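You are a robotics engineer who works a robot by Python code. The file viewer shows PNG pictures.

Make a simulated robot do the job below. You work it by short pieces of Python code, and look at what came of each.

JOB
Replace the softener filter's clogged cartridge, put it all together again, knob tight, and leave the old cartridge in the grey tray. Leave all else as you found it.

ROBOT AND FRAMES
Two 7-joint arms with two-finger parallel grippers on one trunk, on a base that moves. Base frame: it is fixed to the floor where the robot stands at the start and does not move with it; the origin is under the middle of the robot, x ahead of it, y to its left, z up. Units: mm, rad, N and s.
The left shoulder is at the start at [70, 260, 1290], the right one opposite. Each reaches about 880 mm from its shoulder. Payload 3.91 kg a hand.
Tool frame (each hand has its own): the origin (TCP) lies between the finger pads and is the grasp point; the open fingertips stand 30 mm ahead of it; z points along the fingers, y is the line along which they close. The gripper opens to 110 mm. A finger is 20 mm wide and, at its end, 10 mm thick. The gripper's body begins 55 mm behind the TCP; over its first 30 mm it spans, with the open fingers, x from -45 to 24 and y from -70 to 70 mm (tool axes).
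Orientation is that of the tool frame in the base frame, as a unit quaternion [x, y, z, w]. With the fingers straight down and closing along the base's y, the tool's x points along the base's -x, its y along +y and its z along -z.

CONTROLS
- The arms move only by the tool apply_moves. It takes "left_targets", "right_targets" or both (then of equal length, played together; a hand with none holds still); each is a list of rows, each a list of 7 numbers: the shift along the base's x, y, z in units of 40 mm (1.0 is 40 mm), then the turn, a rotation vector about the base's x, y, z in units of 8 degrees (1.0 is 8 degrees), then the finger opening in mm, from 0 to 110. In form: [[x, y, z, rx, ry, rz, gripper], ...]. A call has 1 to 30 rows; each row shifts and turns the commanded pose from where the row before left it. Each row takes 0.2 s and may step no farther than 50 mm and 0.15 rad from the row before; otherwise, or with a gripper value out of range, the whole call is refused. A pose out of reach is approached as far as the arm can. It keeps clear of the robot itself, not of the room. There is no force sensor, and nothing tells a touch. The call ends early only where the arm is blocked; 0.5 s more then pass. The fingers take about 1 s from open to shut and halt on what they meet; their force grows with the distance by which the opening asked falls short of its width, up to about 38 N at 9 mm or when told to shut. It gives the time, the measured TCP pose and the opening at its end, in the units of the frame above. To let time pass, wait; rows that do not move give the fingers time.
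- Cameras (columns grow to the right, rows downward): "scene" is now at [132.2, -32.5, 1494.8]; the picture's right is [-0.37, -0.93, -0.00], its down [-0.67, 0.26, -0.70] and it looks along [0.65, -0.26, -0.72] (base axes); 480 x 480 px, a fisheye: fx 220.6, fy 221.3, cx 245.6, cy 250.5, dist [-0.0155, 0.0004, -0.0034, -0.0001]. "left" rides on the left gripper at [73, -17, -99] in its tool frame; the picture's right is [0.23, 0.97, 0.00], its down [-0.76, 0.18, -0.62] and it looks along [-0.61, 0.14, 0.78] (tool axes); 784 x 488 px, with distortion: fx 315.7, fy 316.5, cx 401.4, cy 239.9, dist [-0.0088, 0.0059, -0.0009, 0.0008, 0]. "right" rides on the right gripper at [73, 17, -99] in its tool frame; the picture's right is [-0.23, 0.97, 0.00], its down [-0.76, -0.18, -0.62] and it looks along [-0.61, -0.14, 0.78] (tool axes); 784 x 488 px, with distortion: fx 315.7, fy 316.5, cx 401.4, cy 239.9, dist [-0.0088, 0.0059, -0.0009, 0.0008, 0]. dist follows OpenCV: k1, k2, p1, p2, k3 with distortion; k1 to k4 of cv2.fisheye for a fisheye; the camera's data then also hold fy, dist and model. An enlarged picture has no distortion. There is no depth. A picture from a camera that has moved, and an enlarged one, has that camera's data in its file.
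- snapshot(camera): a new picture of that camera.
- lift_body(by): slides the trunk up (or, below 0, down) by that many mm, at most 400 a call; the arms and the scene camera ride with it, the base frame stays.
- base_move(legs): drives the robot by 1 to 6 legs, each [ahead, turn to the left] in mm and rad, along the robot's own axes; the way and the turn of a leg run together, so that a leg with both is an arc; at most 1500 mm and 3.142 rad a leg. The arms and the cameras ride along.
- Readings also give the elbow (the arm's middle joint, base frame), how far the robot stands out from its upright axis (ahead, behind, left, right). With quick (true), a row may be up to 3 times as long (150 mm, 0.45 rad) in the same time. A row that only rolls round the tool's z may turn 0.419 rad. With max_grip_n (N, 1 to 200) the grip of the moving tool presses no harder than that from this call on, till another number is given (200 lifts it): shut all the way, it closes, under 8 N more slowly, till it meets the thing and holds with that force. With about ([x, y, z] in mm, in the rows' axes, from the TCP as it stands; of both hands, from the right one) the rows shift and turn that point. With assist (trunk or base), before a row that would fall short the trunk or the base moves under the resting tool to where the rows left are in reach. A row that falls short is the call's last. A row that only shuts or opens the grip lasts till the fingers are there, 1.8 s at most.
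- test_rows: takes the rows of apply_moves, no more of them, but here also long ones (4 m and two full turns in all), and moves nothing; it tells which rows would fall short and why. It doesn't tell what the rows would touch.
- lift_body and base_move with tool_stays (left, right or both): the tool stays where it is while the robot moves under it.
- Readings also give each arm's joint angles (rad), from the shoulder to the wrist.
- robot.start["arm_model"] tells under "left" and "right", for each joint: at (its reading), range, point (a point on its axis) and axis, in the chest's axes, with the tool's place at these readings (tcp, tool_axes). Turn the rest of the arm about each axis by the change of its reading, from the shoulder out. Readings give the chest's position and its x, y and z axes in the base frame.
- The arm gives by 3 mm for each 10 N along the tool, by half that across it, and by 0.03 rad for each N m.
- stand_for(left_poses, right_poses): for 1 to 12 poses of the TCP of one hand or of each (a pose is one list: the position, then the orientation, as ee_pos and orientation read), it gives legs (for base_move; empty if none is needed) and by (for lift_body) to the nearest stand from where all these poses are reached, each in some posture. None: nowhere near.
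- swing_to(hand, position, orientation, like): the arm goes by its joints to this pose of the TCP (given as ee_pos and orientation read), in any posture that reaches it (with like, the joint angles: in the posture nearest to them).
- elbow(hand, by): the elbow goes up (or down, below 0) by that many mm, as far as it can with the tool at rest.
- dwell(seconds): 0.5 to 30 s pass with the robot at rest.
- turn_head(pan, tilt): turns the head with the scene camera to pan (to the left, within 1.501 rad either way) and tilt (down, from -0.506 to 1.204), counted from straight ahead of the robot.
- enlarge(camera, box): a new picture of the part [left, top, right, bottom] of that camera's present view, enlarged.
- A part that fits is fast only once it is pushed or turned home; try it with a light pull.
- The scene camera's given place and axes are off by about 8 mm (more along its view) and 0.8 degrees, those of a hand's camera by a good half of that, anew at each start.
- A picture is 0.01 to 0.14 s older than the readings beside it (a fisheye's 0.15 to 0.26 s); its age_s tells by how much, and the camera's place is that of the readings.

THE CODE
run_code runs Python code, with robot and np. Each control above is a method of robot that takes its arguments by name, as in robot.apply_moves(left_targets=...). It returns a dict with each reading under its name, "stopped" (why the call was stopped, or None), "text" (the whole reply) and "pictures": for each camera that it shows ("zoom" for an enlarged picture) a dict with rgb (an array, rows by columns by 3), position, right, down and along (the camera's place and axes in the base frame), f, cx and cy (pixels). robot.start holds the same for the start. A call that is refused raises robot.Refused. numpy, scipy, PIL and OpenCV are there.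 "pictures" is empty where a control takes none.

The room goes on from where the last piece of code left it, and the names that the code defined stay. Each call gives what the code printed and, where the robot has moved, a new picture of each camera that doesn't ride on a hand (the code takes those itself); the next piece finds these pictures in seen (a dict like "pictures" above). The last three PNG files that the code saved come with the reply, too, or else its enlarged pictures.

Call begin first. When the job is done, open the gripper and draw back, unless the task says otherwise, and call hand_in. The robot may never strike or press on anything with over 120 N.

Request:
begin()

```text
The code runs in /workdir/runs/start0.
t: 0.0
left_ee_pos: [559.0, 62.5, 1209.1]
left_orientation: [0.0, 1.0, 0.0, -0.001]
left_grip_width: 110.1
left_joint angles: [2.086, 0.058, -1.859, 1.326, -1.461, 0.56, 2.794]
left_elbow: [405.4, 252.0, 1468.8]
right_ee_pos: [489.4, -352.2, 1200.0]
right_orientation: [0.001, 1.0, 0.0, 0.0]
right_grip_width: 109.7
right_joint angles: [-0.592, 2.56, 0.531, 1.915, -0.963, 0.606, 2.669]
right_elbow: [271.6, -453.8, 1546.1]
trunk travel left (down, up): [-800.0, 140.0]
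robot x, y, heading: [-3.7, 1.5, 0.0]
stands out: [610.0, 284.0, 327.0, 536.0]
chest position: [0.0, -1.0, 1290.6]
chest axes: [[1.0, 0.0, -0.0002], [0.0, 1.0, 0.0001], [0.0002, -0.0001, 1.0]]
head pan, tilt: [-0.375, 0.798]
at 0 s; pictures: scene
```

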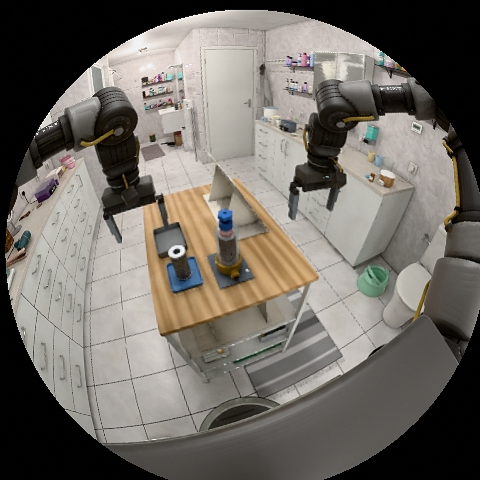

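```python
from PIL import Image
import json
def save(p,name):
    Image.fromarray(p['rgb']).save(name)
print(robot.start.keys())
print(robot.start['arm_model'])
z=robot.enlarge(camera='scene',box=[140,160,300,320])
print(z['text'])
save(z['pictures']['zoom'],'z.png')
for c in ['left','right']:
    r=robot.snapshot(camera=c)
    save(r['pictures'][c],c+'.png')
    print(r['text'])
    print({k:v for k,v in r['pictures'][c].items() if k!='rgb'})
```

```text
dict_keys(['stopped', 'text', 't', 'left_ee_pos', 'left_orientation', 'left_grip_width', 'left_joint angles', 'left_elbow', 'right_ee_pos', 'right_orientation', 'right_grip_width', 'right_joint angles', 'right_elbow', 'trunk travel left (down, up)', 'robot x, y, heading', 'stands out', 'chest position', 'chest axes', 'head pan, tilt', 'pictures', 'arm_model'])
{'left': {'at': [2.08654, 0.05777, -1.85825, 1.32628, -1.45997, 0.55955, 2.79514], 'range': [[-1.15192, 2.96706], [-0.40143, 2.56563], [-2.56563, 2.56563], [0.03491, 2.51327], [-1.46608, 1.46608], [-2.00713, 2.00713], [-3.00197, 3.00197]], 'point': [[69.8, 188.0, 0.1], [69.8, 260.3, 0.0], [168.3, 266.9, 56.0], [404.2, 252.5, 179.6], [520.1, 49.1, 174.4], [558.8, 63.1, 108.7], [558.8, 63.1, 53.7]], 'axis': [[0.0, -1.0, 0.0001], [-0.4933, 0.0001, 0.8699], [-0.8684, -0.0578, -0.4925], [0.4588, 0.283, -0.8423], [-0.797, -0.2879, -0.5309], [-0.3396, 0.9406, -0.0003], [-0.0003, 0.0002, 1.0]], 'slides': [False, False, False, False, False, False, False], 'tcp': [558.8, 63.1, -81.3], 'tool_axes': [[-1.0, 0.0001, -0.0003], [0.0001, 1.0, -0.0002], [0.0003, -0.0002, -1.0]]}, 'right': {'at': [-0.59149, 2.56005, 0.53006, 1.91445, -0.96307, 0.60493, 2.66861], 'range': [[-1.15192, 2.96706], [-0.40143, 2.56563], [-2.56563, 2.56563], [0.03491, 2.51327], [-1.46608, 1.46608], [-2.00713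, 2.00713], [-3.00197, 3.00197]], 'point': [[69.8, -187.6, 0.1], [69.8, -260.0, 0.1], [122.6, -322.3, 78.9], [273.0, -454.7, 254.9], [449.7, -331.1, 163.6], [488.9, -351.2, 99.8], [488.9, -351.2, 44.8]], 'axis': [[0.0, -1.0, 0.0001], [-0.8302, 0.0001, 0.5575], [0.4658, -0.5493, 0.6938], [-0.1556, 0.721, 0.6753], [0.732, -0.3748, 0.5689], [0.4556, 0.8902, 0.0002], [0.0002, 0.0001, -1.0]], 'slides': [False, False, False, False, False, False, False], 'tcp': [489.0, -351.1, -90.2], 'tool_axes': [[-1.0, 0.0001, -0.0002], [0.0001, 1.0, 0.0001], [0.0002, 0.0001, -1.0]]}}
2.61 times; it has an f, cx and cy of its own
taken
{'position': array([ 486.3,   43.9, 1306.3]), 'right': array([-2.270e-01,  9.739e-01,  3.000e-04]), 'down': array([0.7616, 0.1773, 0.6233]), 'along': array([ 0.607 ,  0.1417, -0.7819]), 'f': 315.7, 'cx': 401.4, 'cy': 239.9, 'fy': 316.5, 'dist': array([-0.0088,  0.0059, -0.0009,  0.0008,  0.    ]), 'model': 'radial', 'age_s': 0.041}
taken
{'position': array([ 416.1, -335.2, 1299.4]), 'right': array([ 0.2285,  0.9735, -0.0011]), 'down': array([ 0.7621, -0.1781,  0.6224]), 'along': array([ 0.6058, -0.1432, -0.7826]), 'f': 315.7, 'cx': 401.4, 'cy': 239.9, 'fy': 316.5, 'dist': array([-0.0088,  0.0059, -0.0009,  0.0008,  0.    ]), 'model': 'radial', 'age_s': 0.048}
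at 0 s; pictures: z.png, left.png, right.png
```

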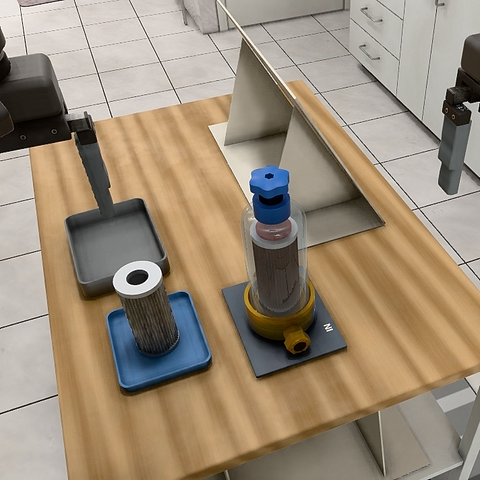

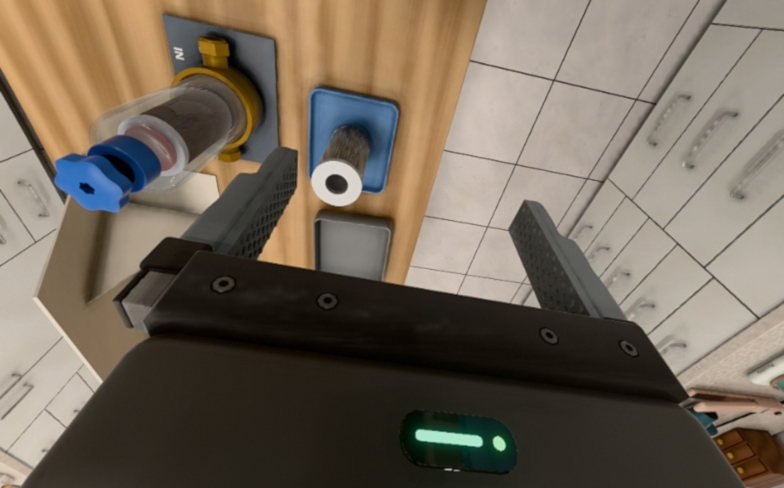

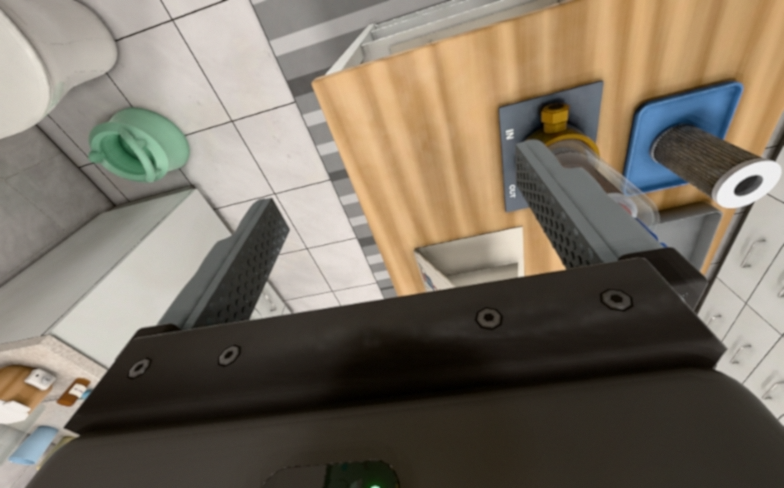

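```python
z=robot.enlarge(camera='scene',box=[195,200,275,290])
save(z['pictures']['zoom'],'z1.png')
z=robot.enlarge(camera='left',box=[40,0,290,250])
save(z['pictures']['zoom'],'z2.png')
print({k:v for k,v in z['pictures']['zoom'].items() if k!='rgb'}, z['pictures']['zoom']['rgb'].shape)
z=robot.enlarge(camera='left',box=[270,60,440,290])
save(z['pictures']['zoom'],'z3.png')
```

```text
{'position': array([ 486.3,   43.9, 1306.3]), 'right': array([-2.270e-01,  9.739e-01,  3.000e-04]), 'down': array([0.7616, 0.1773, 0.6233]), 'along': array([ 0.607 ,  0.1417, -0.7819]), 'f': 616.4, 'cx': 789.6, 'cy': 467.9, 'age_s': 0.041} (488, 784, 3)
at 0 s; pictures: z1.png, z2.png, z3.png
```

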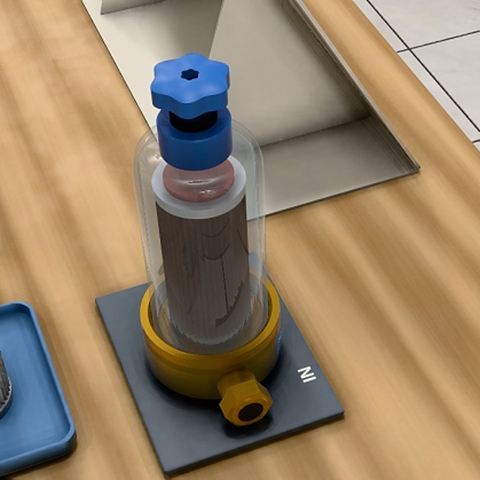

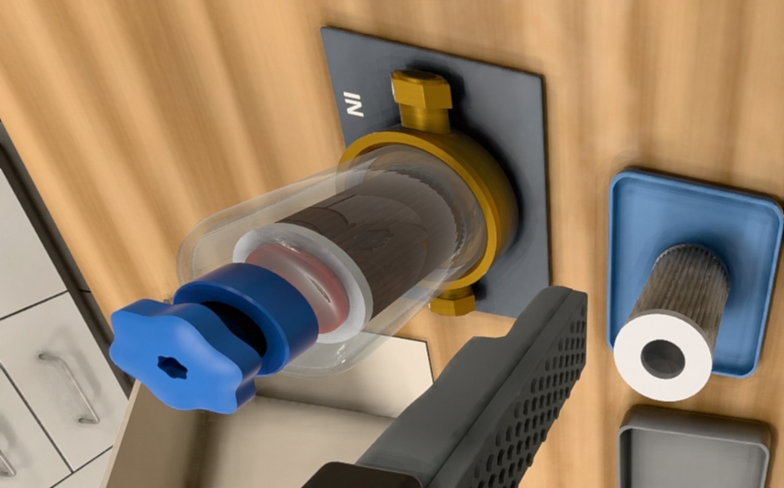

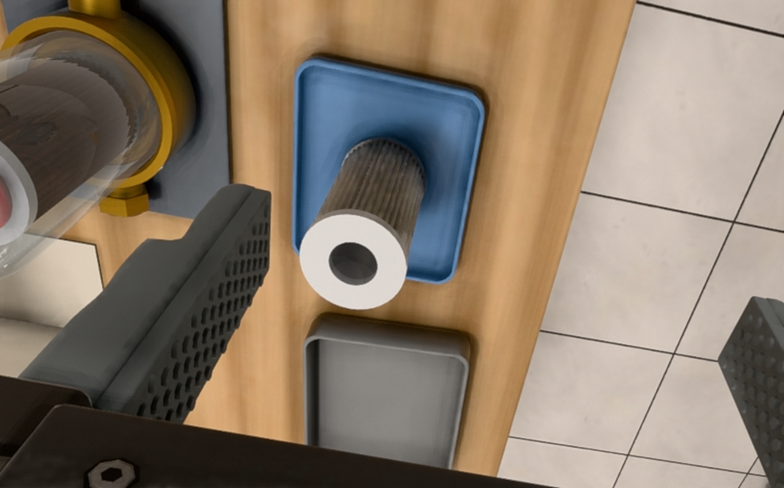

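```python
import cv2
from scipy.spatial.transform import Rotation as Rot
def camR(p): return np.stack([p['right'],p['down'],p['along']],1).astype(float)
def Kof(p): return np.array([[p['f'],0,p['cx']],[0,p.get('fy',p['f']),p['cy']],[0,0,1.]])
def ray(p,u,v):
    pt=np.array([[[u,v]]],float)
    if 'dist' in p and p.get('model','')=='radial':
        x=cv2.undistortPoints(pt,Kof(p),np.array(p['dist'],float))[0,0]
    elif 'dist' in p:
        x=cv2.fisheye.undistortPoints(pt,Kof(p),np.array(p['dist'],float))[0,0]
    else:
        x=[(u-p['cx'])/p['f'],(v-p['cy'])/p.get('fy',p['f'])]
    d=camR(p)@np.array([x[0],x[1],1.]); return np.array(p['position'],float), d/np.linalg.norm(d)
def proj(p,X):
    X=np.atleast_2d(np.array(X,float)); c=(X-np.array(p['position']))@camR(p)
    if 'dist' in p and p.get('model','')=='radial':
        return cv2.projectPoints(c.reshape(-1,1,3),np.zeros(3),np.zeros(3),Kof(p),np.array(p['dist'],float))[0].reshape(-1,2)
    elif 'dist' in p:
        return cv2.fisheye.projectPoints(c.reshape(-1,1,3),np.zeros(3),np.zeros(3),Kof(p),np.array(p['dist'],float))[0].reshape(-1,2)
    return np.stack([p['cx']+p['f']*c[:,0]/c[:,2],p['cy']+p.get('fy',p['f'])*c[:,1]/c[:,2]],1)
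def tri(obs):
    A=np.zeros((3,3));b=np.zeros(3);rs=[]
    for p,u,v in obs:
        o,d=ray(p,u,v);M=np.eye(3)-np.outer(d,d);A+=M;b+=M@o;rs.append((o,M))
    X=np.linalg.solve(A,b)
    return X.round(1),[round(float(np.linalg.norm(M@(X-o))),1) for o,M in rs]
def onz(p,u,v,z):
    o,d=ray(p,u,v);return (o+d*(z-o[2])/d[2]).round(1)
L0=robot.snapshot(camera='left')['pictures']['left']
R0=robot.snapshot(camera='right')['pictures']['right']
S0=robot.snapshot(camera='scene')['pictures']['scene']
print({k:v for k,v in S0.items() if k!='rgb'})
ZS=robot.enlarge(camera='scene',box=[140,160,300,320])['pictures']['zoom']
print({k:v for k,v in ZS.items() if k!='rgb'})
print('new cart top',tri([(L0,336,183),(R0,748,185),(ZS,137,277)]))
print('knob top',tri([(L0,87,188),(ZS,269,175)]))
print('plate near right',tri([(L0,163,13),(R0,499,107),(ZS,347,346)]))
print('plate near left',tri([(L0,276,39),(R0,603,81),(ZS,256,376)]))
print('plate far left',tri([(L0,279,164),(ZS,222,288)]))
print('table near right',tri([(R0,313,81),(S0,319,277)]))
```

```text
{'position': array([ 132.2,  -32.5, 1494.8]), 'right': array([-3.666e-01, -9.304e-01, -1.000e-04]), 'down': array([-0.6665,  0.2627, -0.6977]), 'along': array([ 0.6491, -0.2558, -0.7164]), 'f': 220.6, 'cx': 245.6, 'cy': 250.5, 'fy': 221.3, 'dist': array([-0.0155,  0.0004, -0.0034, -0.0001]), 'model': 'fisheye', 'age_s': 0.194}
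{'position': array([ 132.2,  -32.5, 1494.8]), 'right': array([-3.666e-01, -9.304e-01, -1.000e-04]), 'down': array([-0.6665,  0.2627, -0.6977]), 'along': array([ 0.6491, -0.2558, -0.7164]), 'f': 576.1, 'cx': 323.5, 'cy': 274.7, 'age_s': 0.194}
new cart top (array([675.6,   5.6, 981.5]), [4.9, 0.7, 5.3])
knob top (array([ 665.8, -173.2, 1090.5]), [5.8, 5.8])
plate near right (array([ 573.8, -235.4,  845.1]), [6.7, 3.0, 8.6])
plate near left (array([ 569.7, -102.4,  850.1]), [6.9, 2.2, 7.9])
plate far left (array([ 744.3, -101.6,  846.1]), [8.0, 8.0])
table near right (array([ 480.5, -467.7,  855.3]), [0.2, 0.2])
at 0 s; pictures: 011_zoom.png
```

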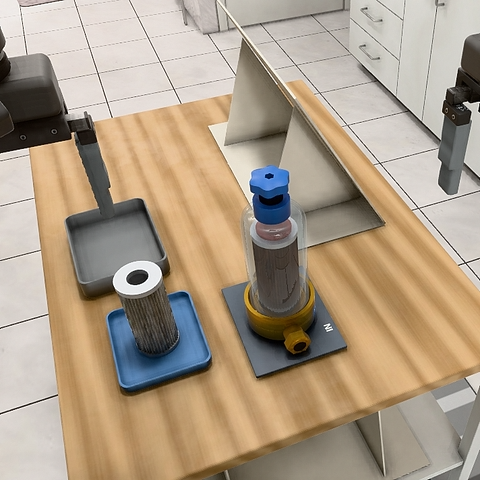

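```python
z=robot.enlarge(camera='scene',box=[190,145,290,245]); save(z['pictures']['zoom'],'z1.png')
z=robot.enlarge(camera='scene',box=[150,215,215,300]); save(z['pictures']['zoom'],'z2.png')
z=robot.enlarge(camera='scene',box=[160,270,330,400]); save(z['pictures']['zoom'],'z3.png')
```

```text
at 0 s; pictures: z1.png, z2.png, z3.png
```

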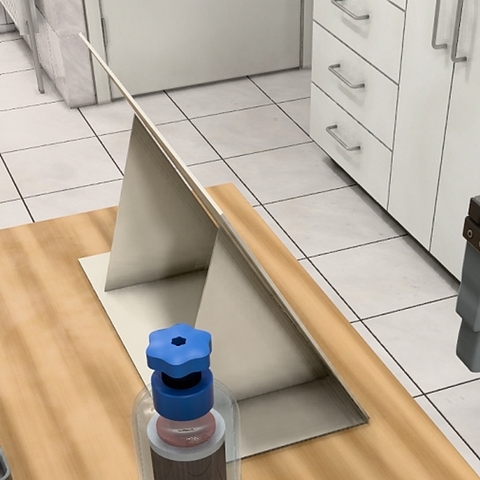

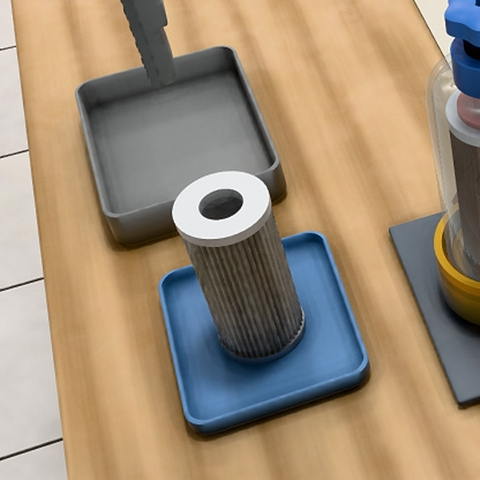

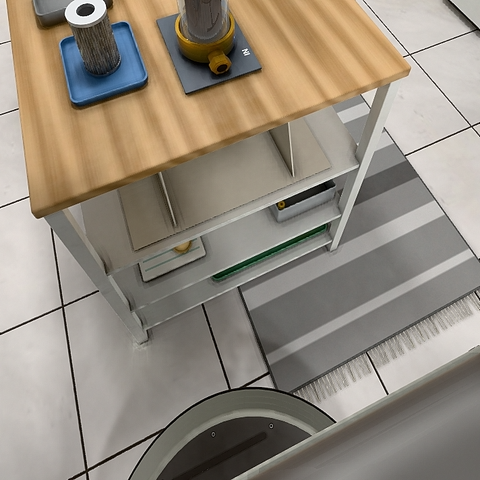

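```python
import time, pickle
ST=dict(robot.start)
GR={'left':110.,'right':110.}
def upd(r):
    for k,v in r.items():
        if k not in('pictures','text'): ST[k]=v
    return r
def pose(h): return np.array(ST[h+'_ee_pos'],float), Rot.from_quat(ST[h+'_orientation'])
DOWN=Rot.from_quat([0,1,0,0])
def RZ(d): return Rot.from_euler('z',d,degrees=True)
def RY(d): return Rot.from_euler('y',d,degrees=True)
def RX(d): return Rot.from_euler('x',d,degrees=True)
def rows_for(h,pos=None,R=None,grip=None,step=30,astep=0.12,n=None,frm=None):
    p0,R0_=frm if frm is not None else pose(h)
    dp=np.zeros(3) if pos is None else np.array(pos,float)-p0
    rv=np.zeros(3) if R is None else (R*R0_.inv()).as_rotvec()
    if n is None: n=max(1,int(np.ceil(max(np.linalg.norm(dp)/step,np.linalg.norm(rv)/astep))))
    g=GR[h] if grip is None else grip
    return [list(dp/n/40)+list(np.degrees(rv)/n/8)+[g] for i in range(n)]
def show(h):
    p,R=pose(h); m=R.as_matrix()
    print(h,'pos',p.round(1),'z',m[:,2].round(3),'x',m[:,0].round(3),'grip',ST[h+'_grip_width'],'q',np.round(ST[h+'_joint angles'],2),'t',ST['t'])
def send(h,rows,quiet=False,**kw):
    r=None
    for i in range(0,len(rows),30):
        r=upd(robot.apply_moves(**{h+'_targets':[[float(x) for x in row] for row in rows[i:i+30]]},**kw))
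        GR[h]=rows[min(i+30,len(rows))-1][6]
        if r['stopped']:
            print('STOPPED',r['stopped']); break
    if not quiet: show(h)
    return r
def go(h,pos=None,R=None,grip=None,step=30,astep=0.12,quiet=False,**kw):
    return send(h,rows_for(h,pos,R,grip,step,astep),quiet,**kw)
def rel(h,d,grip=None,step=30,quiet=False,**kw):
    d=np.array(d,float); n=max(1,int(np.ceil(np.linalg.norm(d)/step)))
    g=GR[h] if grip is None else grip
    return send(h,[list(d/n/40)+[0,0,0,g]]*n,quiet,**kw)
def test(h,pos=None,R=None):
    rows=rows_for(h,pos,R,step=45,astep=0.14)
    if len(rows)>30: rows=rows_for(h,pos,R,n=30)
    r=robot.test_rows(**{h+'_targets':[[float(x) for x in row] for row in rows]}); print(r['text']); return r
VIEWS=[]
def snap(h,name=None):
    r=robot.snapshot(camera=h); p=r['pictures'][h]
    if h!='scene':
        p['tcp'],p['Rt']=pose(h); p['hand']=h
    if name: save(p,name)
    return p
def zoom(h,box,name=None):
    p=robot.enlarge(camera=h,box=[int(b) for b in box])['pictures']['zoom']
    if h!='scene':
        p['tcp'],p['Rt']=pose(h); p['hand']=h
    if name: save(p,name)
    return p
VIEWS.append(snap('left'));VIEWS.append(snap('right'))
r=go('left',[560,0,1200],RZ(-30)*DOWN)
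print(r['text']); print(r['pictures'].keys())
VIEWS.append(snap('left','a.png'))
```

```text
left pos [ 5.6060e+02 -1.0000e-01  1.1984e+03] z [ 0.001  0.002 -1.   ] x [-0.867  0.499  0.001] grip 110.1 q [ 2.16 -0.13 -2.07  1.24 -1.22  0.73  2.4 ] t 1.7
t: 1.7
left_ee_pos: [560.6, -0.1, 1198.4]
left_orientation: [0.258, 0.966, 0.001, 0.0]
left_grip_width: 110.1
left_joint angles: [2.157, -0.129, -2.066, 1.241, -1.222, 0.73, 2.398]
left_elbow: [388.0, 183.1, 1486.0]
right_ee_pos: [489.8, -351.9, 1199.9]
right_orientation: [0.001, 1.0, 0.0, 0.0]
right_grip_width: 109.7
right_joint angles: [-0.595, 2.559, 0.531, 1.915, -0.96, 0.6, 2.67]
right_elbow: [275.2, -456.9, 1545.5]
left joints allow a turn about the tool's z of: [5.76, -0.698]
trunk travel left (down, up): [-800.0, 140.0]
robot x, y, heading: [-3.7, 1.5, 0.0]
stands out: [610.0, 284.0, 324.0, 536.0]
chest position: [0.2, 0.3, 1292.0]
chest axes: [[1.0, 0.0, -0.0003], [0.0, 1.0, -0.0003], [0.0003, 0.0003, 1.0]]
head pan, tilt: [-0.375, 0.798]
dict_keys([])
at 2 s; pictures: scene, a.png
```

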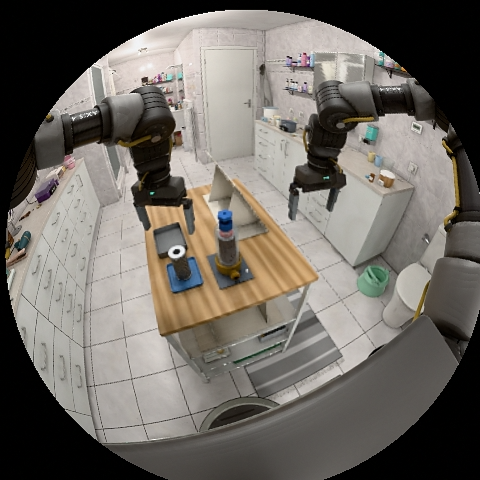

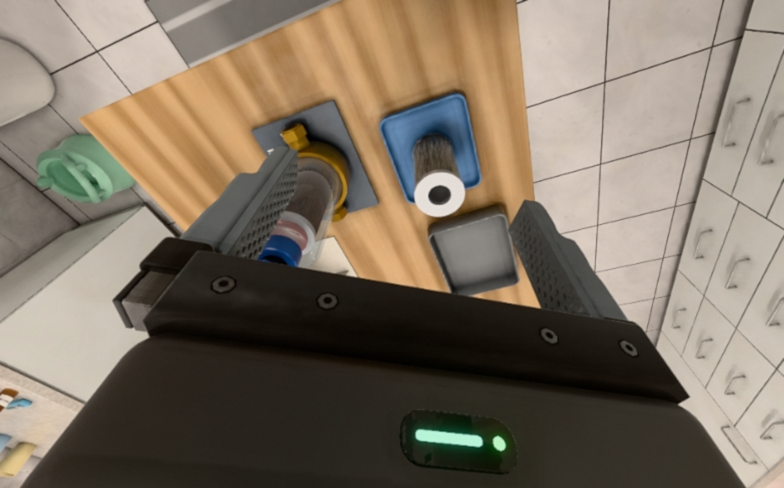

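```python
for i,(p,yaw) in enumerate([([660,-30,1190],-75),([700,-100,1195],-120),([640,-110,1200],-40),([640,-100,1200],5)]):
    r=go('left',p,RZ(yaw)*DOWN)
    robot.dwell(seconds=0.5); upd(robot.dwell(seconds=0.5))
    VIEWS.append(snap('left',f'v{i}.png'))
```

```text
left pos [ 627.6  -21.7 1192.9] z [-0.003 -0.005 -1.   ] x [-0.494  0.87  -0.003] grip 110.1 q [ 2.1  -0.37 -2.49  0.8  -0.99  1.11  1.78] t 3.2
left pos [ 627.5  -21.6 1193. ] z [-0.    -0.004 -1.   ] x [-0.498  0.867 -0.004] grip 110.1 q [ 2.1  -0.36 -2.49  0.8  -0.99  1.11  1.79] t 4.5
left pos [ 627.5  -21.7 1192.9] z [-0.    -0.004 -1.   ] x [-0.498  0.867 -0.004] grip 110.1 q [ 2.1  -0.36 -2.49  0.8  -0.99  1.11  1.79] t 5.8
left pos [ 627.5  -21.7 1192.9] z [-0.    -0.004 -1.   ] x [-0.498  0.867 -0.004] grip 110.1 q [ 2.1  -0.36 -2.49  0.8  -0.99  1.11  1.79] t 7.1
at 8 s; pictures: scene, v1.png, v2.png, v3.png
```

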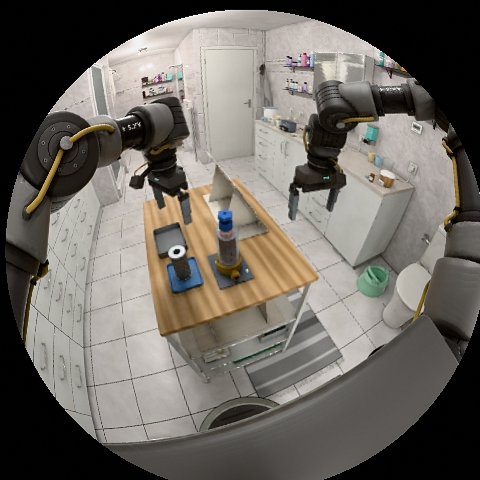

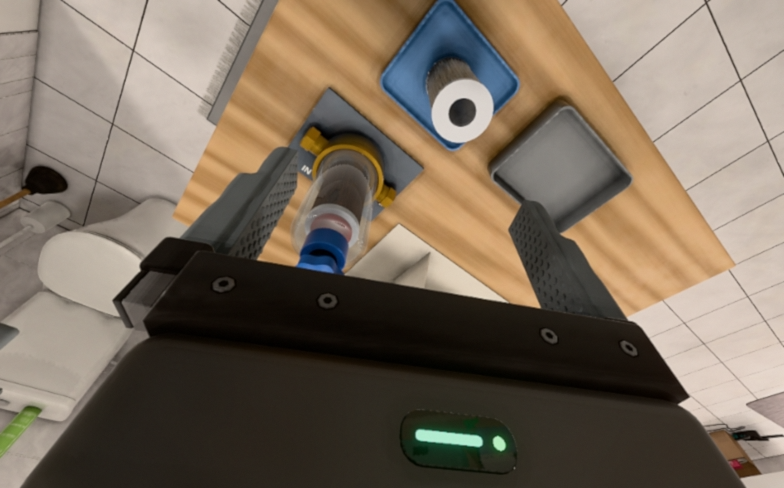

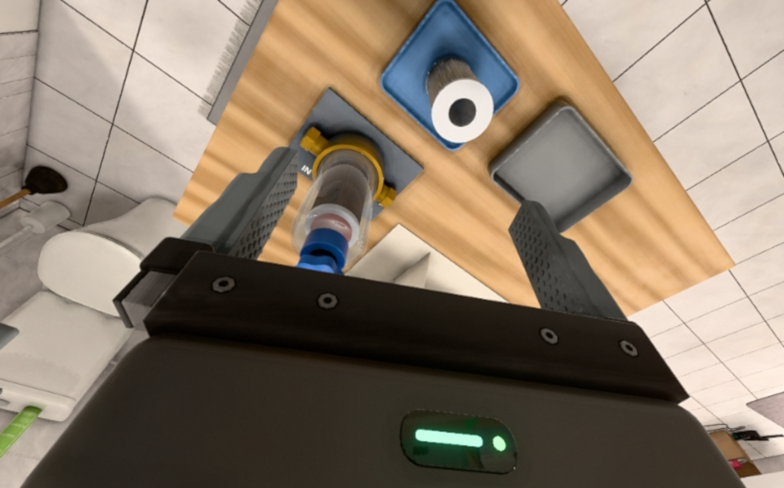

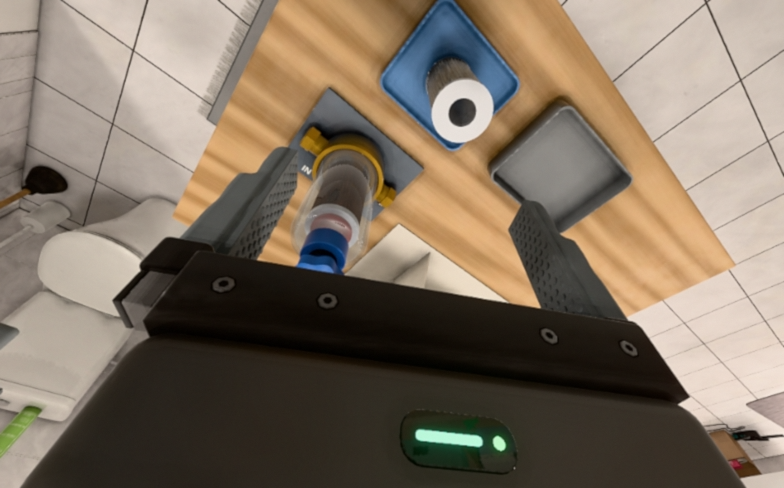

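```python
print(r['text'][:600])
VIEWS=VIEWS[:4]
Z3=zoom('scene',[160,270,330,400])
for n,(u,v) in {'rug near corner':(280,398),'rug far-left':(239,288),'rug near right':(478,290),'leg left':(141,343),'leg right':(333,250),'base front':(240,388)}.items():
    print(n,onz(Z3,u,v,0))
for n,(u,v) in {'table nl':(33,215),'table nr':(410,68)}.items(): print(n,onz(Z3,u,v,848))
for n,(u,v) in {'table fl':(30,147),'table fr':(303,80),'stand a':(207,126),'stand b':(385,222),'stand c':(300,247),'grey nl':(80,298),'grey nr':(170,275)}.items(): print(n,onz(ZS,u,v,848))
for n,(u,v) in {'grey nl':(80,284),'grey nr':(170,261),'grey fl':(65,217),'grey fr':(142,197)}.items(): print(n,onz(ZS,u,v,875))
q=[0,1,0,0]
print(robot.stand_for(right_poses=[[665,-172,1080]+q,[665,-172,1290]+q,[665,-172,950]+q,[600,-340,900]+q],left_poses=[[665,-172,1250]+q,[675,5,960]+q,[850,15,960]+q,[665,-172,960]+q])['text'])
```

```text
t: 7.1
left_ee_pos: [627.5, -21.7, 1192.9]
left_orientation: [0.501, 0.866, -0.002, 0.001]
left_grip_width: 110.1
left_joint angles: [2.103, -0.365, -2.491, 0.801, -0.993, 1.107, 1.789]
left_elbow: [384.8, 107.0, 1449.5]
left hand out of reach, approached as far as the arm can: row 1 (row 1: the arm would meet the robot's body; short by 8.0 mm and 0.122 rad)
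right_ee_pos: [489.6, -352.4, 1199.7]
right_orientation: [0.001, 1.0, 0.0, 0.0]
right_grip_width: 109.7
right_joint angles: [-0.595, 2.559, 0.531, 1.915, -0.96, 0.6, 2.67]
right_elbow: [275.2, -456.9, 1545.5]
left joints allow a turn about
rug near corner [ 229.2 -169.6    0. ]
rug far-left [ 486.7 -163.5    0. ]
rug near right [ 241.  -773.7    0. ]
leg left [461.4 117.4   0. ]
leg right [ 478.5 -452.9    0. ]
base front [282.5 -86.6   0. ]
table nl [465.7 132.5 848. ]
table nr [ 486.5 -473.5  848. ]
table fl [1264.8  151.7  848. ]
table fr [1326.5 -451.7  848. ]
stand a [1211.9 -195.9  848. ]
stand b [ 797.2 -408.3  848. ]
stand c [ 791.6 -250.8  848. ]
grey nl [807.2  96.1 848. ]
grey nr [805.8 -39.5 848. ]
grey nl [807.9  88.2 875. ]
grey nr [807.7 -45.  875. ]
grey fl [976.2  97.3 875. ]
grey fr [983.3 -30.6 875. ]
legs: None
by: None
at 8 s; pictures: scene, 037_zoom.png
```

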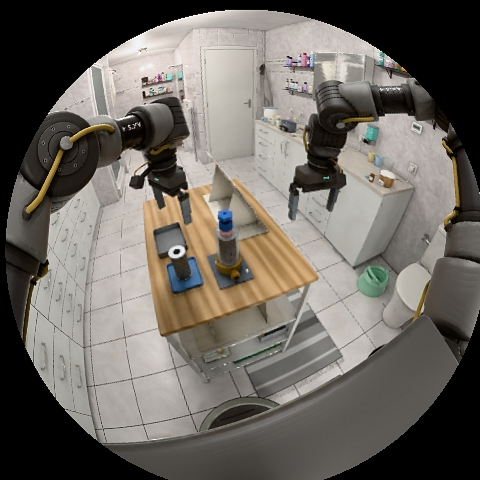

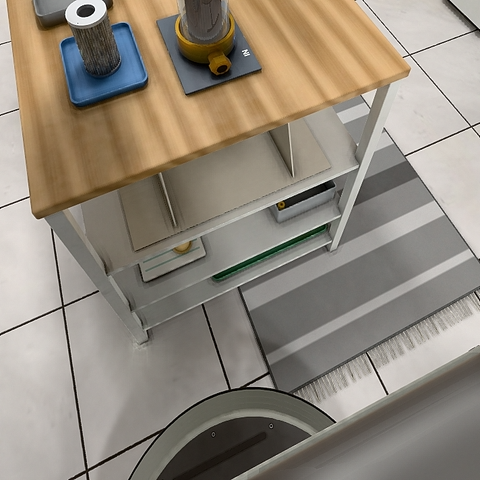

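```python
go('left',[520,80,1200],RZ(-30)*DOWN)
r=upd(robot.base_move(legs=[[130,0]])); print(r['text'])
```

```text
left pos [ 518.7   79.3 1199.1] z [ 0.003  0.003 -1.   ] x [-0.865  0.502 -0.001] grip 110.1 q [ 2.21  0.14 -2.    1.64 -1.2   0.6   2.53] t 10.0
t: 11.7
left_ee_pos: [647.4, 78.3, 1198.2]
left_orientation: [0.261, 0.965, 0.001, -0.001]
left_grip_width: 110.1
left_joint angles: [2.21, 0.138, -1.995, 1.644, -1.201, 0.604, 2.525]
left_elbow: [510.9, 283.3, 1507.3]
right_ee_pos: [618.7, -351.5, 1198.5]
right_orientation: [0.002, 1.0, 0.001, -0.001]
right_grip_width: 109.7
right_joint angles: [-0.592, 2.56, 0.531, 1.913, -0.963, 0.606, 2.669]
right_elbow: [399.3, -454.2, 1545.6]
trunk travel left (down, up): [-799.0, 141.0]
robot x, y, heading: [124.5, 2.5, 0.005]
stands out: [570.0, 284.0, 352.0, 536.0]
chest position: [130.1, 0.1, 1289.5]
chest axes: [[1.0, -0.0016, -0.0023], [0.0016, 1.0, 0.0003], [0.0023, -0.0003, 1.0]]
head pan, tilt: [-0.375, 0.798]
at 12 s; pictures: scene
```

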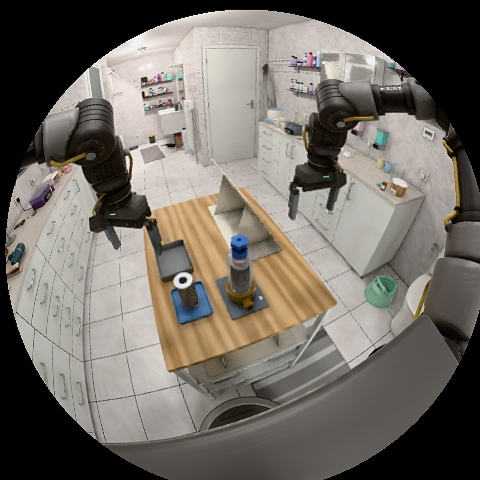

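```python
VIEWS=[]
upd(robot.dwell(seconds=1))
VIEWS.append(snap('left'));VIEWS.append(snap('right'))
for i,(p,yaw) in enumerate([([640,-260,1200],35),([665,-172,1190],0),([665,-172,1190],70),([680,-190,1200],140)]):
    r=go('right',p,RZ(yaw)*DOWN)
    upd(robot.dwell(seconds=0.5))
    VIEWS.append(snap('right',f'v{i}.png'))
```

```text
right pos [ 639.8 -260.5 1200.8] z [ 0.006  0.008 -1.   ] x [-0.816 -0.577 -0.009] grip 109.7 q [-0.97  2.56  1.22  1.8  -1.44  0.48  2.12] t 14.5
right pos [ 639.  -260.2 1199.8] z [ 0.006  0.008 -1.   ] x [-0.817 -0.576 -0.009] grip 109.7 q [-0.97  2.56  1.22  1.8  -1.44  0.48  2.12] t 15.2
right pos [ 639.  -259.2 1197.7] z [ 0.001  0.009 -1.   ] x [-0.808 -0.589 -0.006] grip 109.7 q [-0.98  2.56  1.24  1.8  -1.46  0.47  2.1 ] t 16.3
right pos [ 640.5 -256.8 1197.8] z [ 0.005  0.021 -1.   ] x [-0.737 -0.676 -0.018] grip 109.7 q [-1.    2.56  1.25  1.8  -1.46  0.46  2.  ] t 17.5
at 18 s; pictures: scene, v1.png, v2.png, v3.png
```

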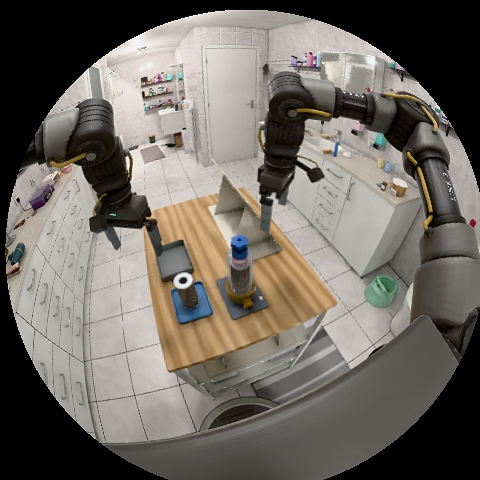

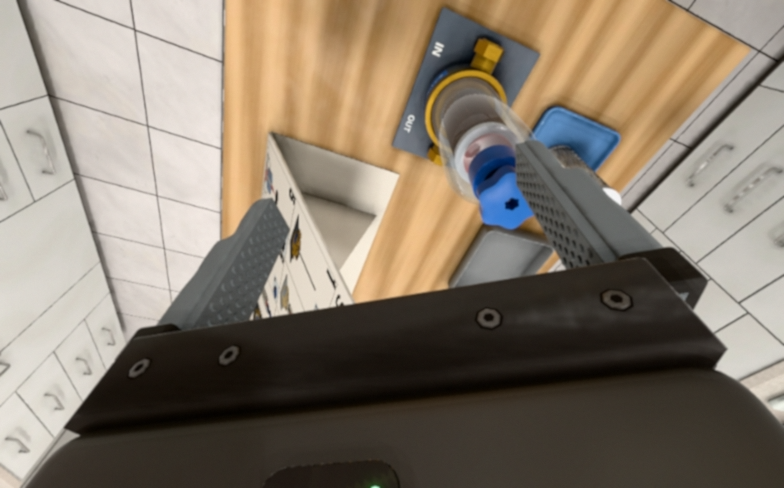

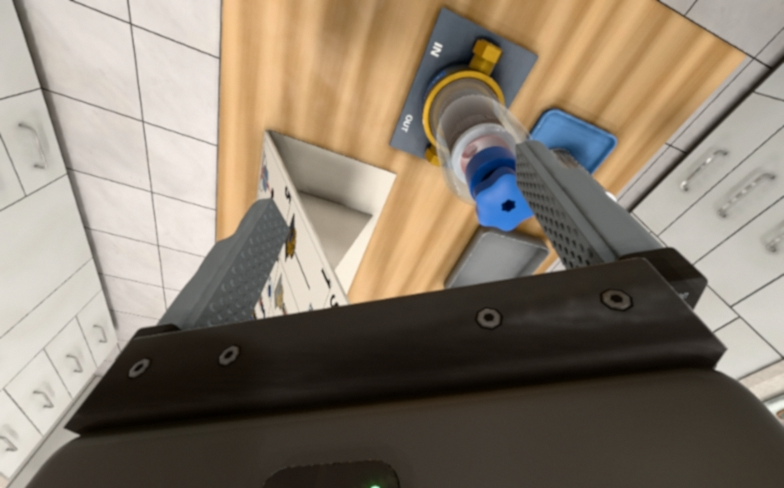

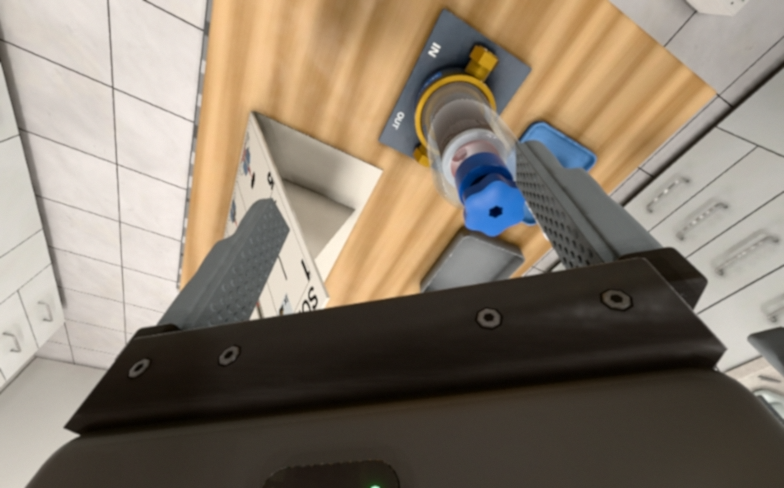

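```python
print([l for l in r['text'].split('\n') if 'reach' in l])
from scipy.optimize import least_squares
AM=robot.start['arm_model']
def fk(h,q,chest=None,full=False):
    m=AM[h]; R=np.eye(3); t=np.zeros(3); pts=[]
    for i in range(7):
        a=np.array(m['axis'][i]);a=a/np.linalg.norm(a);p=np.array(m['point'][i])
        pts.append(R@p+t)
        Ri=cv2.Rodrigues(a*(q[i]-m['at'][i]))[0]
        t=R@(p-Ri@p)+t; R=R@Ri
    c=np.array(ST['chest position']) if chest is None else np.array(chest); C=np.array(ST['chest axes']).T
    P=C@(R@np.array(m['tcp'])+t)+c; Rt=C@R@np.array(m['tool_axes']).T
    if full: return P,Rt,[C@x+c for x in pts]
    return P,Rt
for h in ['left','right']:
    P,Rt=fk(h,ST[h+'_joint angles']); print(P.round(1),ST[h+'_ee_pos'],(Rot.from_matrix(Rt)*pose(h)[1].inv()).as_rotvec().round(3))
def ik(h,pos,R,n=30,chest=None,seed=None,rng=np.random.default_rng(0)):
    rg=np.array(AM[h]['range']); lo,hi=rg[:,0],rg[:,1]; mid=(lo+hi)/2; half=(hi-lo)/2
    Rm=R.as_matrix(); out=[]
    def f(q):
        P,Rt=fk(h,q,chest)
        return np.r_[(P-pos)/5,cv2.Rodrigues(Rt@Rm.T)[0].ravel()*50,0.3*((q-mid)/half)**3]
    for k in range(n):
        q0=np.clip(seed,lo+1e-3,hi-1e-3) if (seed is not None and k==0) else mid+half*rng.uniform(-.9,.9,7)
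        s=least_squares(f,q0,bounds=(lo,hi),max_nfev=60)
        if np.linalg.norm(s.fun[:6])<0.3:
            if not any(np.abs(s.x-o[1]).max()<0.3 for o in out):
                out.append((float(np.minimum(s.x-lo,hi-s.x).min()),s.x,fk(h,s.x,chest,True)[2][3]))
    return sorted(out,key=lambda o:-o[0])
def pik(h,pos,R,**k):
    o=ik(h,np.array(pos,float),R,**k)
    for m,q,e in o: print(round(m,2),q.round(2),'elbow',e.round())
    if not o: print('none')
    return o
for z in [1080,1280,950]:
    print(z); pik('right',[665,-172,z],RZ(90)*DOWN,n=16)
```

```text
['right hand out of reach, approached as far as the arm can: row 2 (row 2: joint 2, 5 at its end (1 is at the shoulder); short by 7.0 mm and 0.122 rad)']
[ 645.3   79.2 1198.5] [645.1, 78.1, 1198.6] [ 0.003 -0.003  0.003]
[ 639.8 -256.7 1196.8] [640.2, -256.9, 1197.7] [ 0.    -0.001 -0.001]
1080
0.36 [ 2.01  0.33 -2.12  1.73 -1.11  0.34  1.37] elbow [ 535. -358. 1430.]
1280
0.31 [ 2.44  0.22 -2.25  1.57 -1.16  0.84  1.22] elbow [ 454. -322. 1561.]
950
0.37 [ 1.69  0.33 -2.08  1.63 -1.1   0.09  1.29] elbow [ 562. -358. 1319.]
at 18 s; pictures: none, as the robot has not moved
```

```python
CAM={}
for h,p in (('left',L0),('right',R0)):
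    tcp=np.array(robot.start[h+'_ee_pos']);Rt=Rot.from_quat(robot.start[h+'_orientation']).as_matrix()
    CAM[h]=(Rt.T@(p['position']-tcp),Rt.T@camR(p)); print(h,CAM[h])
def lookat(h,cpos,target,up=(0,0,1),px=(400,130)):
    t,Rc=CAM[h]; dc=Rc@np.array([(px[0]-401.4)/315.7,(px[1]-239.9)/316.5,1]); dc/=np.linalg.norm(dc)
    d=np.array(target,float)-cpos; d/=np.linalg.norm(d)
    R,_=Rot.align_vectors([d,np.array(up,float)],[dc,[1,0,0]],weights=[1000,1])
    return np.array(cpos,float)-R.apply(t),R
for c in ([720,-560,1200],[760,-560,1250],[700,-600,1150]):
    P,R=lookat('right',np.array(c,float),[980,-335,980]); print(c,P.round(),R.as_matrix()[:,2].round(2)); pik('right',P,R,n=14)
```

```text
left (array([ 72.89425441, -18.6       , -97.05440575]), array([[ 2.27000146e-01, -7.60351878e-01, -6.08562584e-01],
       [ 9.73900000e-01,  1.77300000e-01,  1.41700000e-01],
       [ 1.54000146e-04, -6.24821952e-01,  7.80684437e-01]]))
right (array([ 73.33385337,  16.85336615, -99.4       ]), array([[-0.22655254, -0.76245468, -0.60608519],
       [ 0.97395505, -0.17657545, -0.14198811],
       [ 0.0011    , -0.6224    ,  0.7826    ]]))
[720, -560, 1200] [ 775. -501. 1105.] [ 0.79  0.57 -0.24]
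1.13 [ 1.07  1.26 -1.29  1.39 -0.12  0.49 -1.85] elbow [ 325. -613. 1229.]
0.88 [ 0.69  1.14 -0.56  1.35 -0.56  0.43 -2.12] elbow [ 324. -598. 1173.]
0.54 [ 1.54  1.25 -2.02  1.38  0.24  0.48 -1.63] elbow [ 341. -611. 1271.]
0.13 [ 1.76  1.18 -2.43  1.36  0.49  0.44 -1.48] elbow [ 359. -603. 1297.]
[760, -560, 1250] [ 800. -507. 1145.] [ 0.71  0.6  -0.37]
0.93 [ 1.34  1.17 -1.32  1.2  -0.54  0.59 -2.  ] elbow [ 367. -598. 1257.]
0.01 [-1.15  2.14  0.34  1.19  0.62  0.57 -1.23] elbow [ 402. -574. 1351.]
[700, -600, 1150] [ 762. -530. 1068.] [ 0.78  0.62 -0.09]
1.12 [ 0.78  1.19 -1.06  1.19  0.05  0.74 -1.88] elbow [ 322. -602. 1183.]
0.93 [ 0.64  1.14 -0.73  1.18 -0.23  0.73 -2.07] elbow [ 319. -596. 1162.]
0.87 [ 1.11  1.2  -1.69  1.15  0.51  0.7  -1.57] elbow [ 342. -602. 1213.]
at 18 s; pictures: none, as the robot has not moved
```

```python
go('right',[600,-400,1230],RZ(10)*DOWN)
go('right',[540,-540,1250],RZ(10)*DOWN)
P,R=lookat('right',np.array([700,-600,1180.]),[980,-335,980])
P1=P+np.array([-120,-40,130])
o=pik('right',P1,R,n=10,seed=np.array([1.07,1.26,-1.29,1.39,-0.12,0.49,-1.85]))
r=upd(robot.swing_to(hand='right',position=P1.tolist(),orientation=R.as_quat().tolist(),like=[1.2,1.2,-1.4,1.6,-0.2,0.5,-1.85])); show('right'); print(r['stopped'])
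```

```text
right pos [ 598.9 -399.9 1230.3] z [ 0.002 -0.004 -1.   ] x [-0.985 -0.175 -0.002] grip 109.7 q [-0.57  2.4   0.67  1.86 -1.27  0.61  2.29] t 19.6
right pos [ 541.8 -539.8 1250. ] z [ 0.002 -0.004 -1.   ] x [-0.984 -0.177 -0.002] grip 109.7 q [-0.25  2.32  0.19  1.76 -1.27  0.68  1.86] t 21.5
0.88 [ 1.04  1.69 -1.23  1.62  0.03  0.72 -1.65] elbow [ 189. -640. 1305.]
0.86 [ 0.7   1.71 -0.98  1.62  0.15  0.72 -1.6 ] elbow [ 193. -639. 1320.]
0.77 [-0.27  1.34  0.6   1.58 -0.69  0.66 -1.99] elbow [ 202. -633. 1215.]
right pos [ 638.4 -573.  1222.7] z [ 0.772  0.618 -0.147] x [0.106 0.103 0.989] grip 109.7 q [ 0.86  1.69 -1.09  1.61  0.1   0.73 -1.62] t 25.7
None
at 26 s; pictures: scene
```

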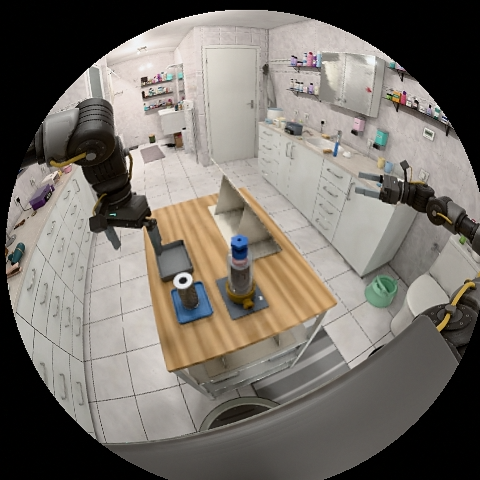

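```python
VIEWS.append(snap('right','v0.png'))
go('right',P+np.array([20,-20,0]),R)
upd(robot.dwell(seconds=0.5))
VIEWS.append(snap('right','v1.png'))
```

```text
right pos [ 777.9 -552.8 1091.4] z [ 0.772  0.615 -0.157] x [0.117 0.106 0.987] grip 109.7 q [ 0.95  1.19 -1.12  1.09 -0.14  0.78 -1.93] t 27.6
at 28 s; pictures: scene, v0.png, v1.png
```

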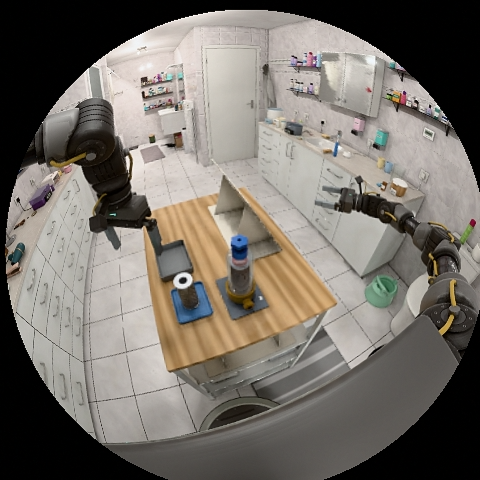

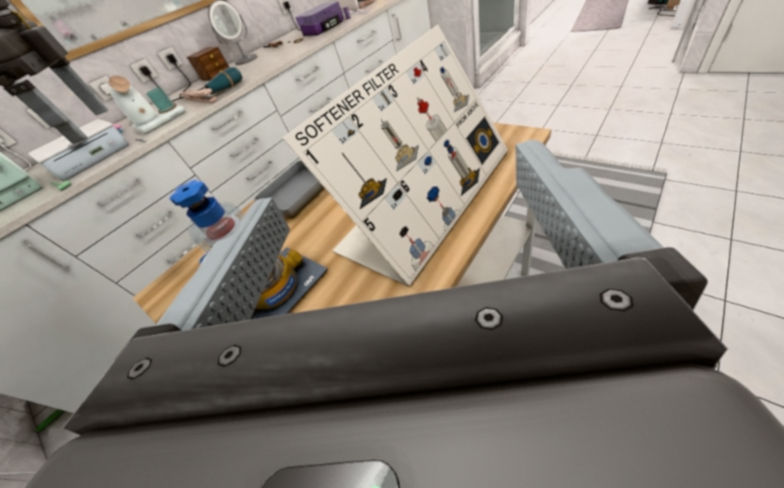

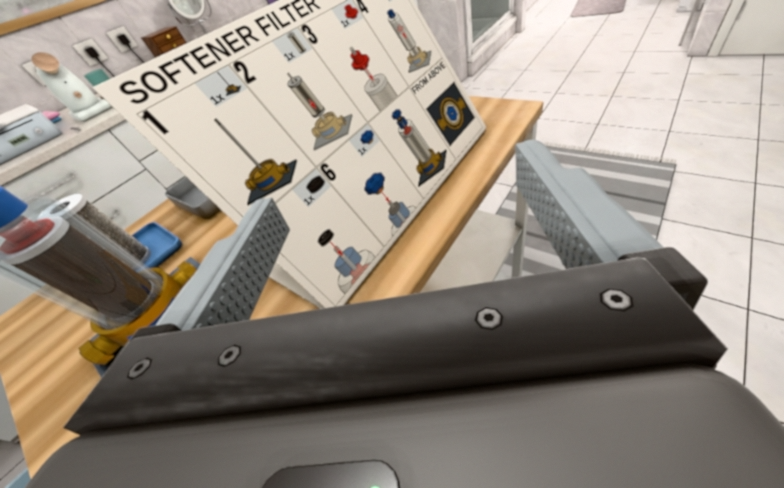

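```python
rel('right',[0,-20,25]); upd(robot.dwell(seconds=0.5))
B=snap('right','b.png'); VIEWS.append(B)
zoom('right',[130,20,400,230],'z1.png'); zoom('right',[280,130,480,310],'z2.png')
```

```text
right pos [ 778.8 -573.6 1118.1] z [ 0.772  0.615 -0.16 ] x [0.119 0.107 0.987] grip 109.7 q [ 1.03  1.2  -1.15  1.04 -0.2   0.83 -1.94] t 29.0
at 30 s; pictures: scene, b.png, z1.png, z2.png
```

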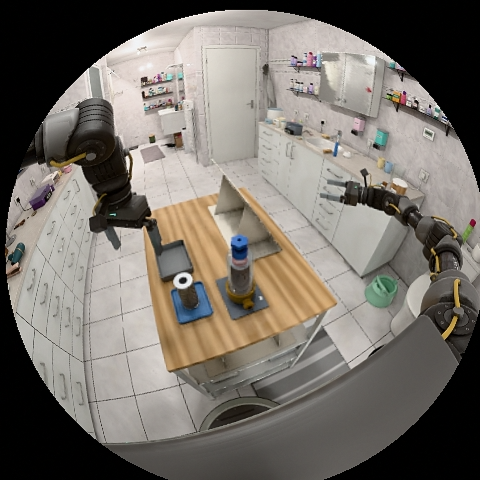

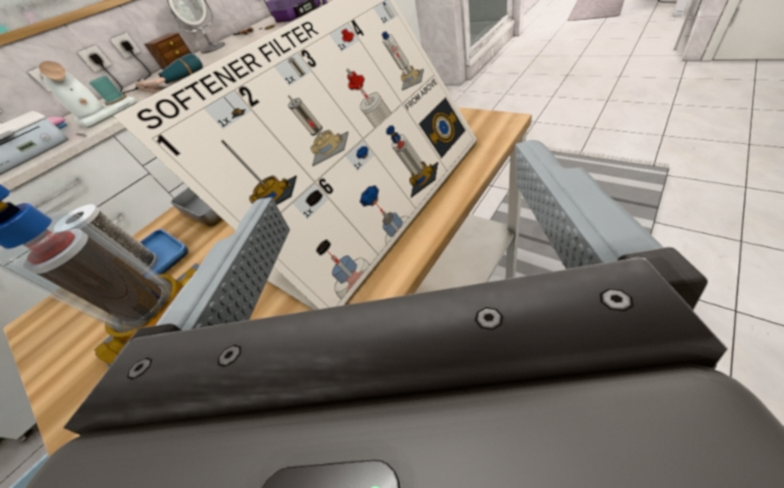

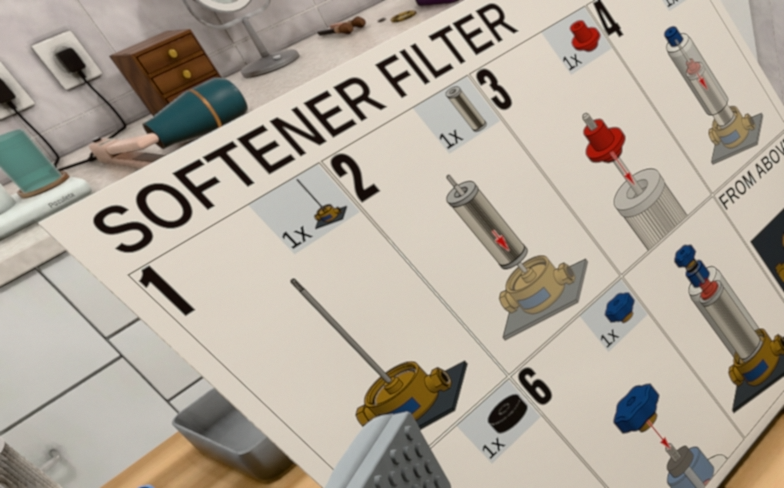

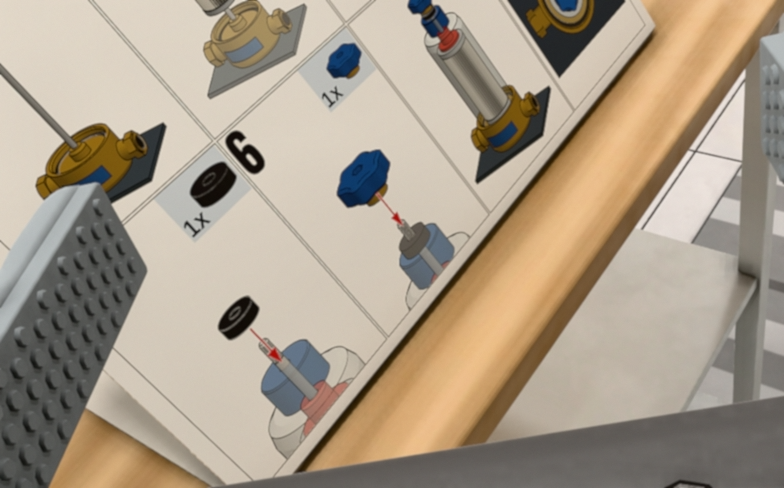

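```python
# board corners in picture B (approx) -> rectified
def und(p,pts): return cv2.undistortPoints(np.array(pts,float).reshape(-1,1,2),Kof(p),np.array(p['dist'])).reshape(-1,2)
src=und(B,[(113,118),(393,-9),(478,140),(328,316)]).astype(np.float32)
W,H=1500,1100
Hm=cv2.getPerspectiveTransform(np.float32([[0,0],[W,0],[W,H],[0,H]]),src)
out=np.zeros((H,W,3),np.uint8)
tiles=[[100,0,490,320],[200,80,340,200],[270,30,400,150],[320,0,440,100],[290,170,420,300],[350,90,480,210]]
for b in tiles:
    z=zoom('right',b); Kz=np.array([[z['f'],0,z['cx']],[0,z['f'],z['cy']],[0,0,1]])
    w=cv2.warpPerspective(z['rgb'],Kz@Hm,(W,H),flags=cv2.INTER_CUBIC|cv2.WARP_INVERSE_MAP)
    m=cv2.warpPerspective(np.ones(z['rgb'].shape[:2],np.uint8),Kz@Hm,(W,H),flags=cv2.INTER_NEAREST|cv2.WARP_INVERSE_MAP)
    m=cv2.erode(m,np.ones((7,7)))
    out[m>0]=w[m>0]
Image.fromarray(out).save('board.png')
zoom('right',[0,170,210,380],'z2.png')
```

```text
at 30 s; pictures: board.png, z2.png
```

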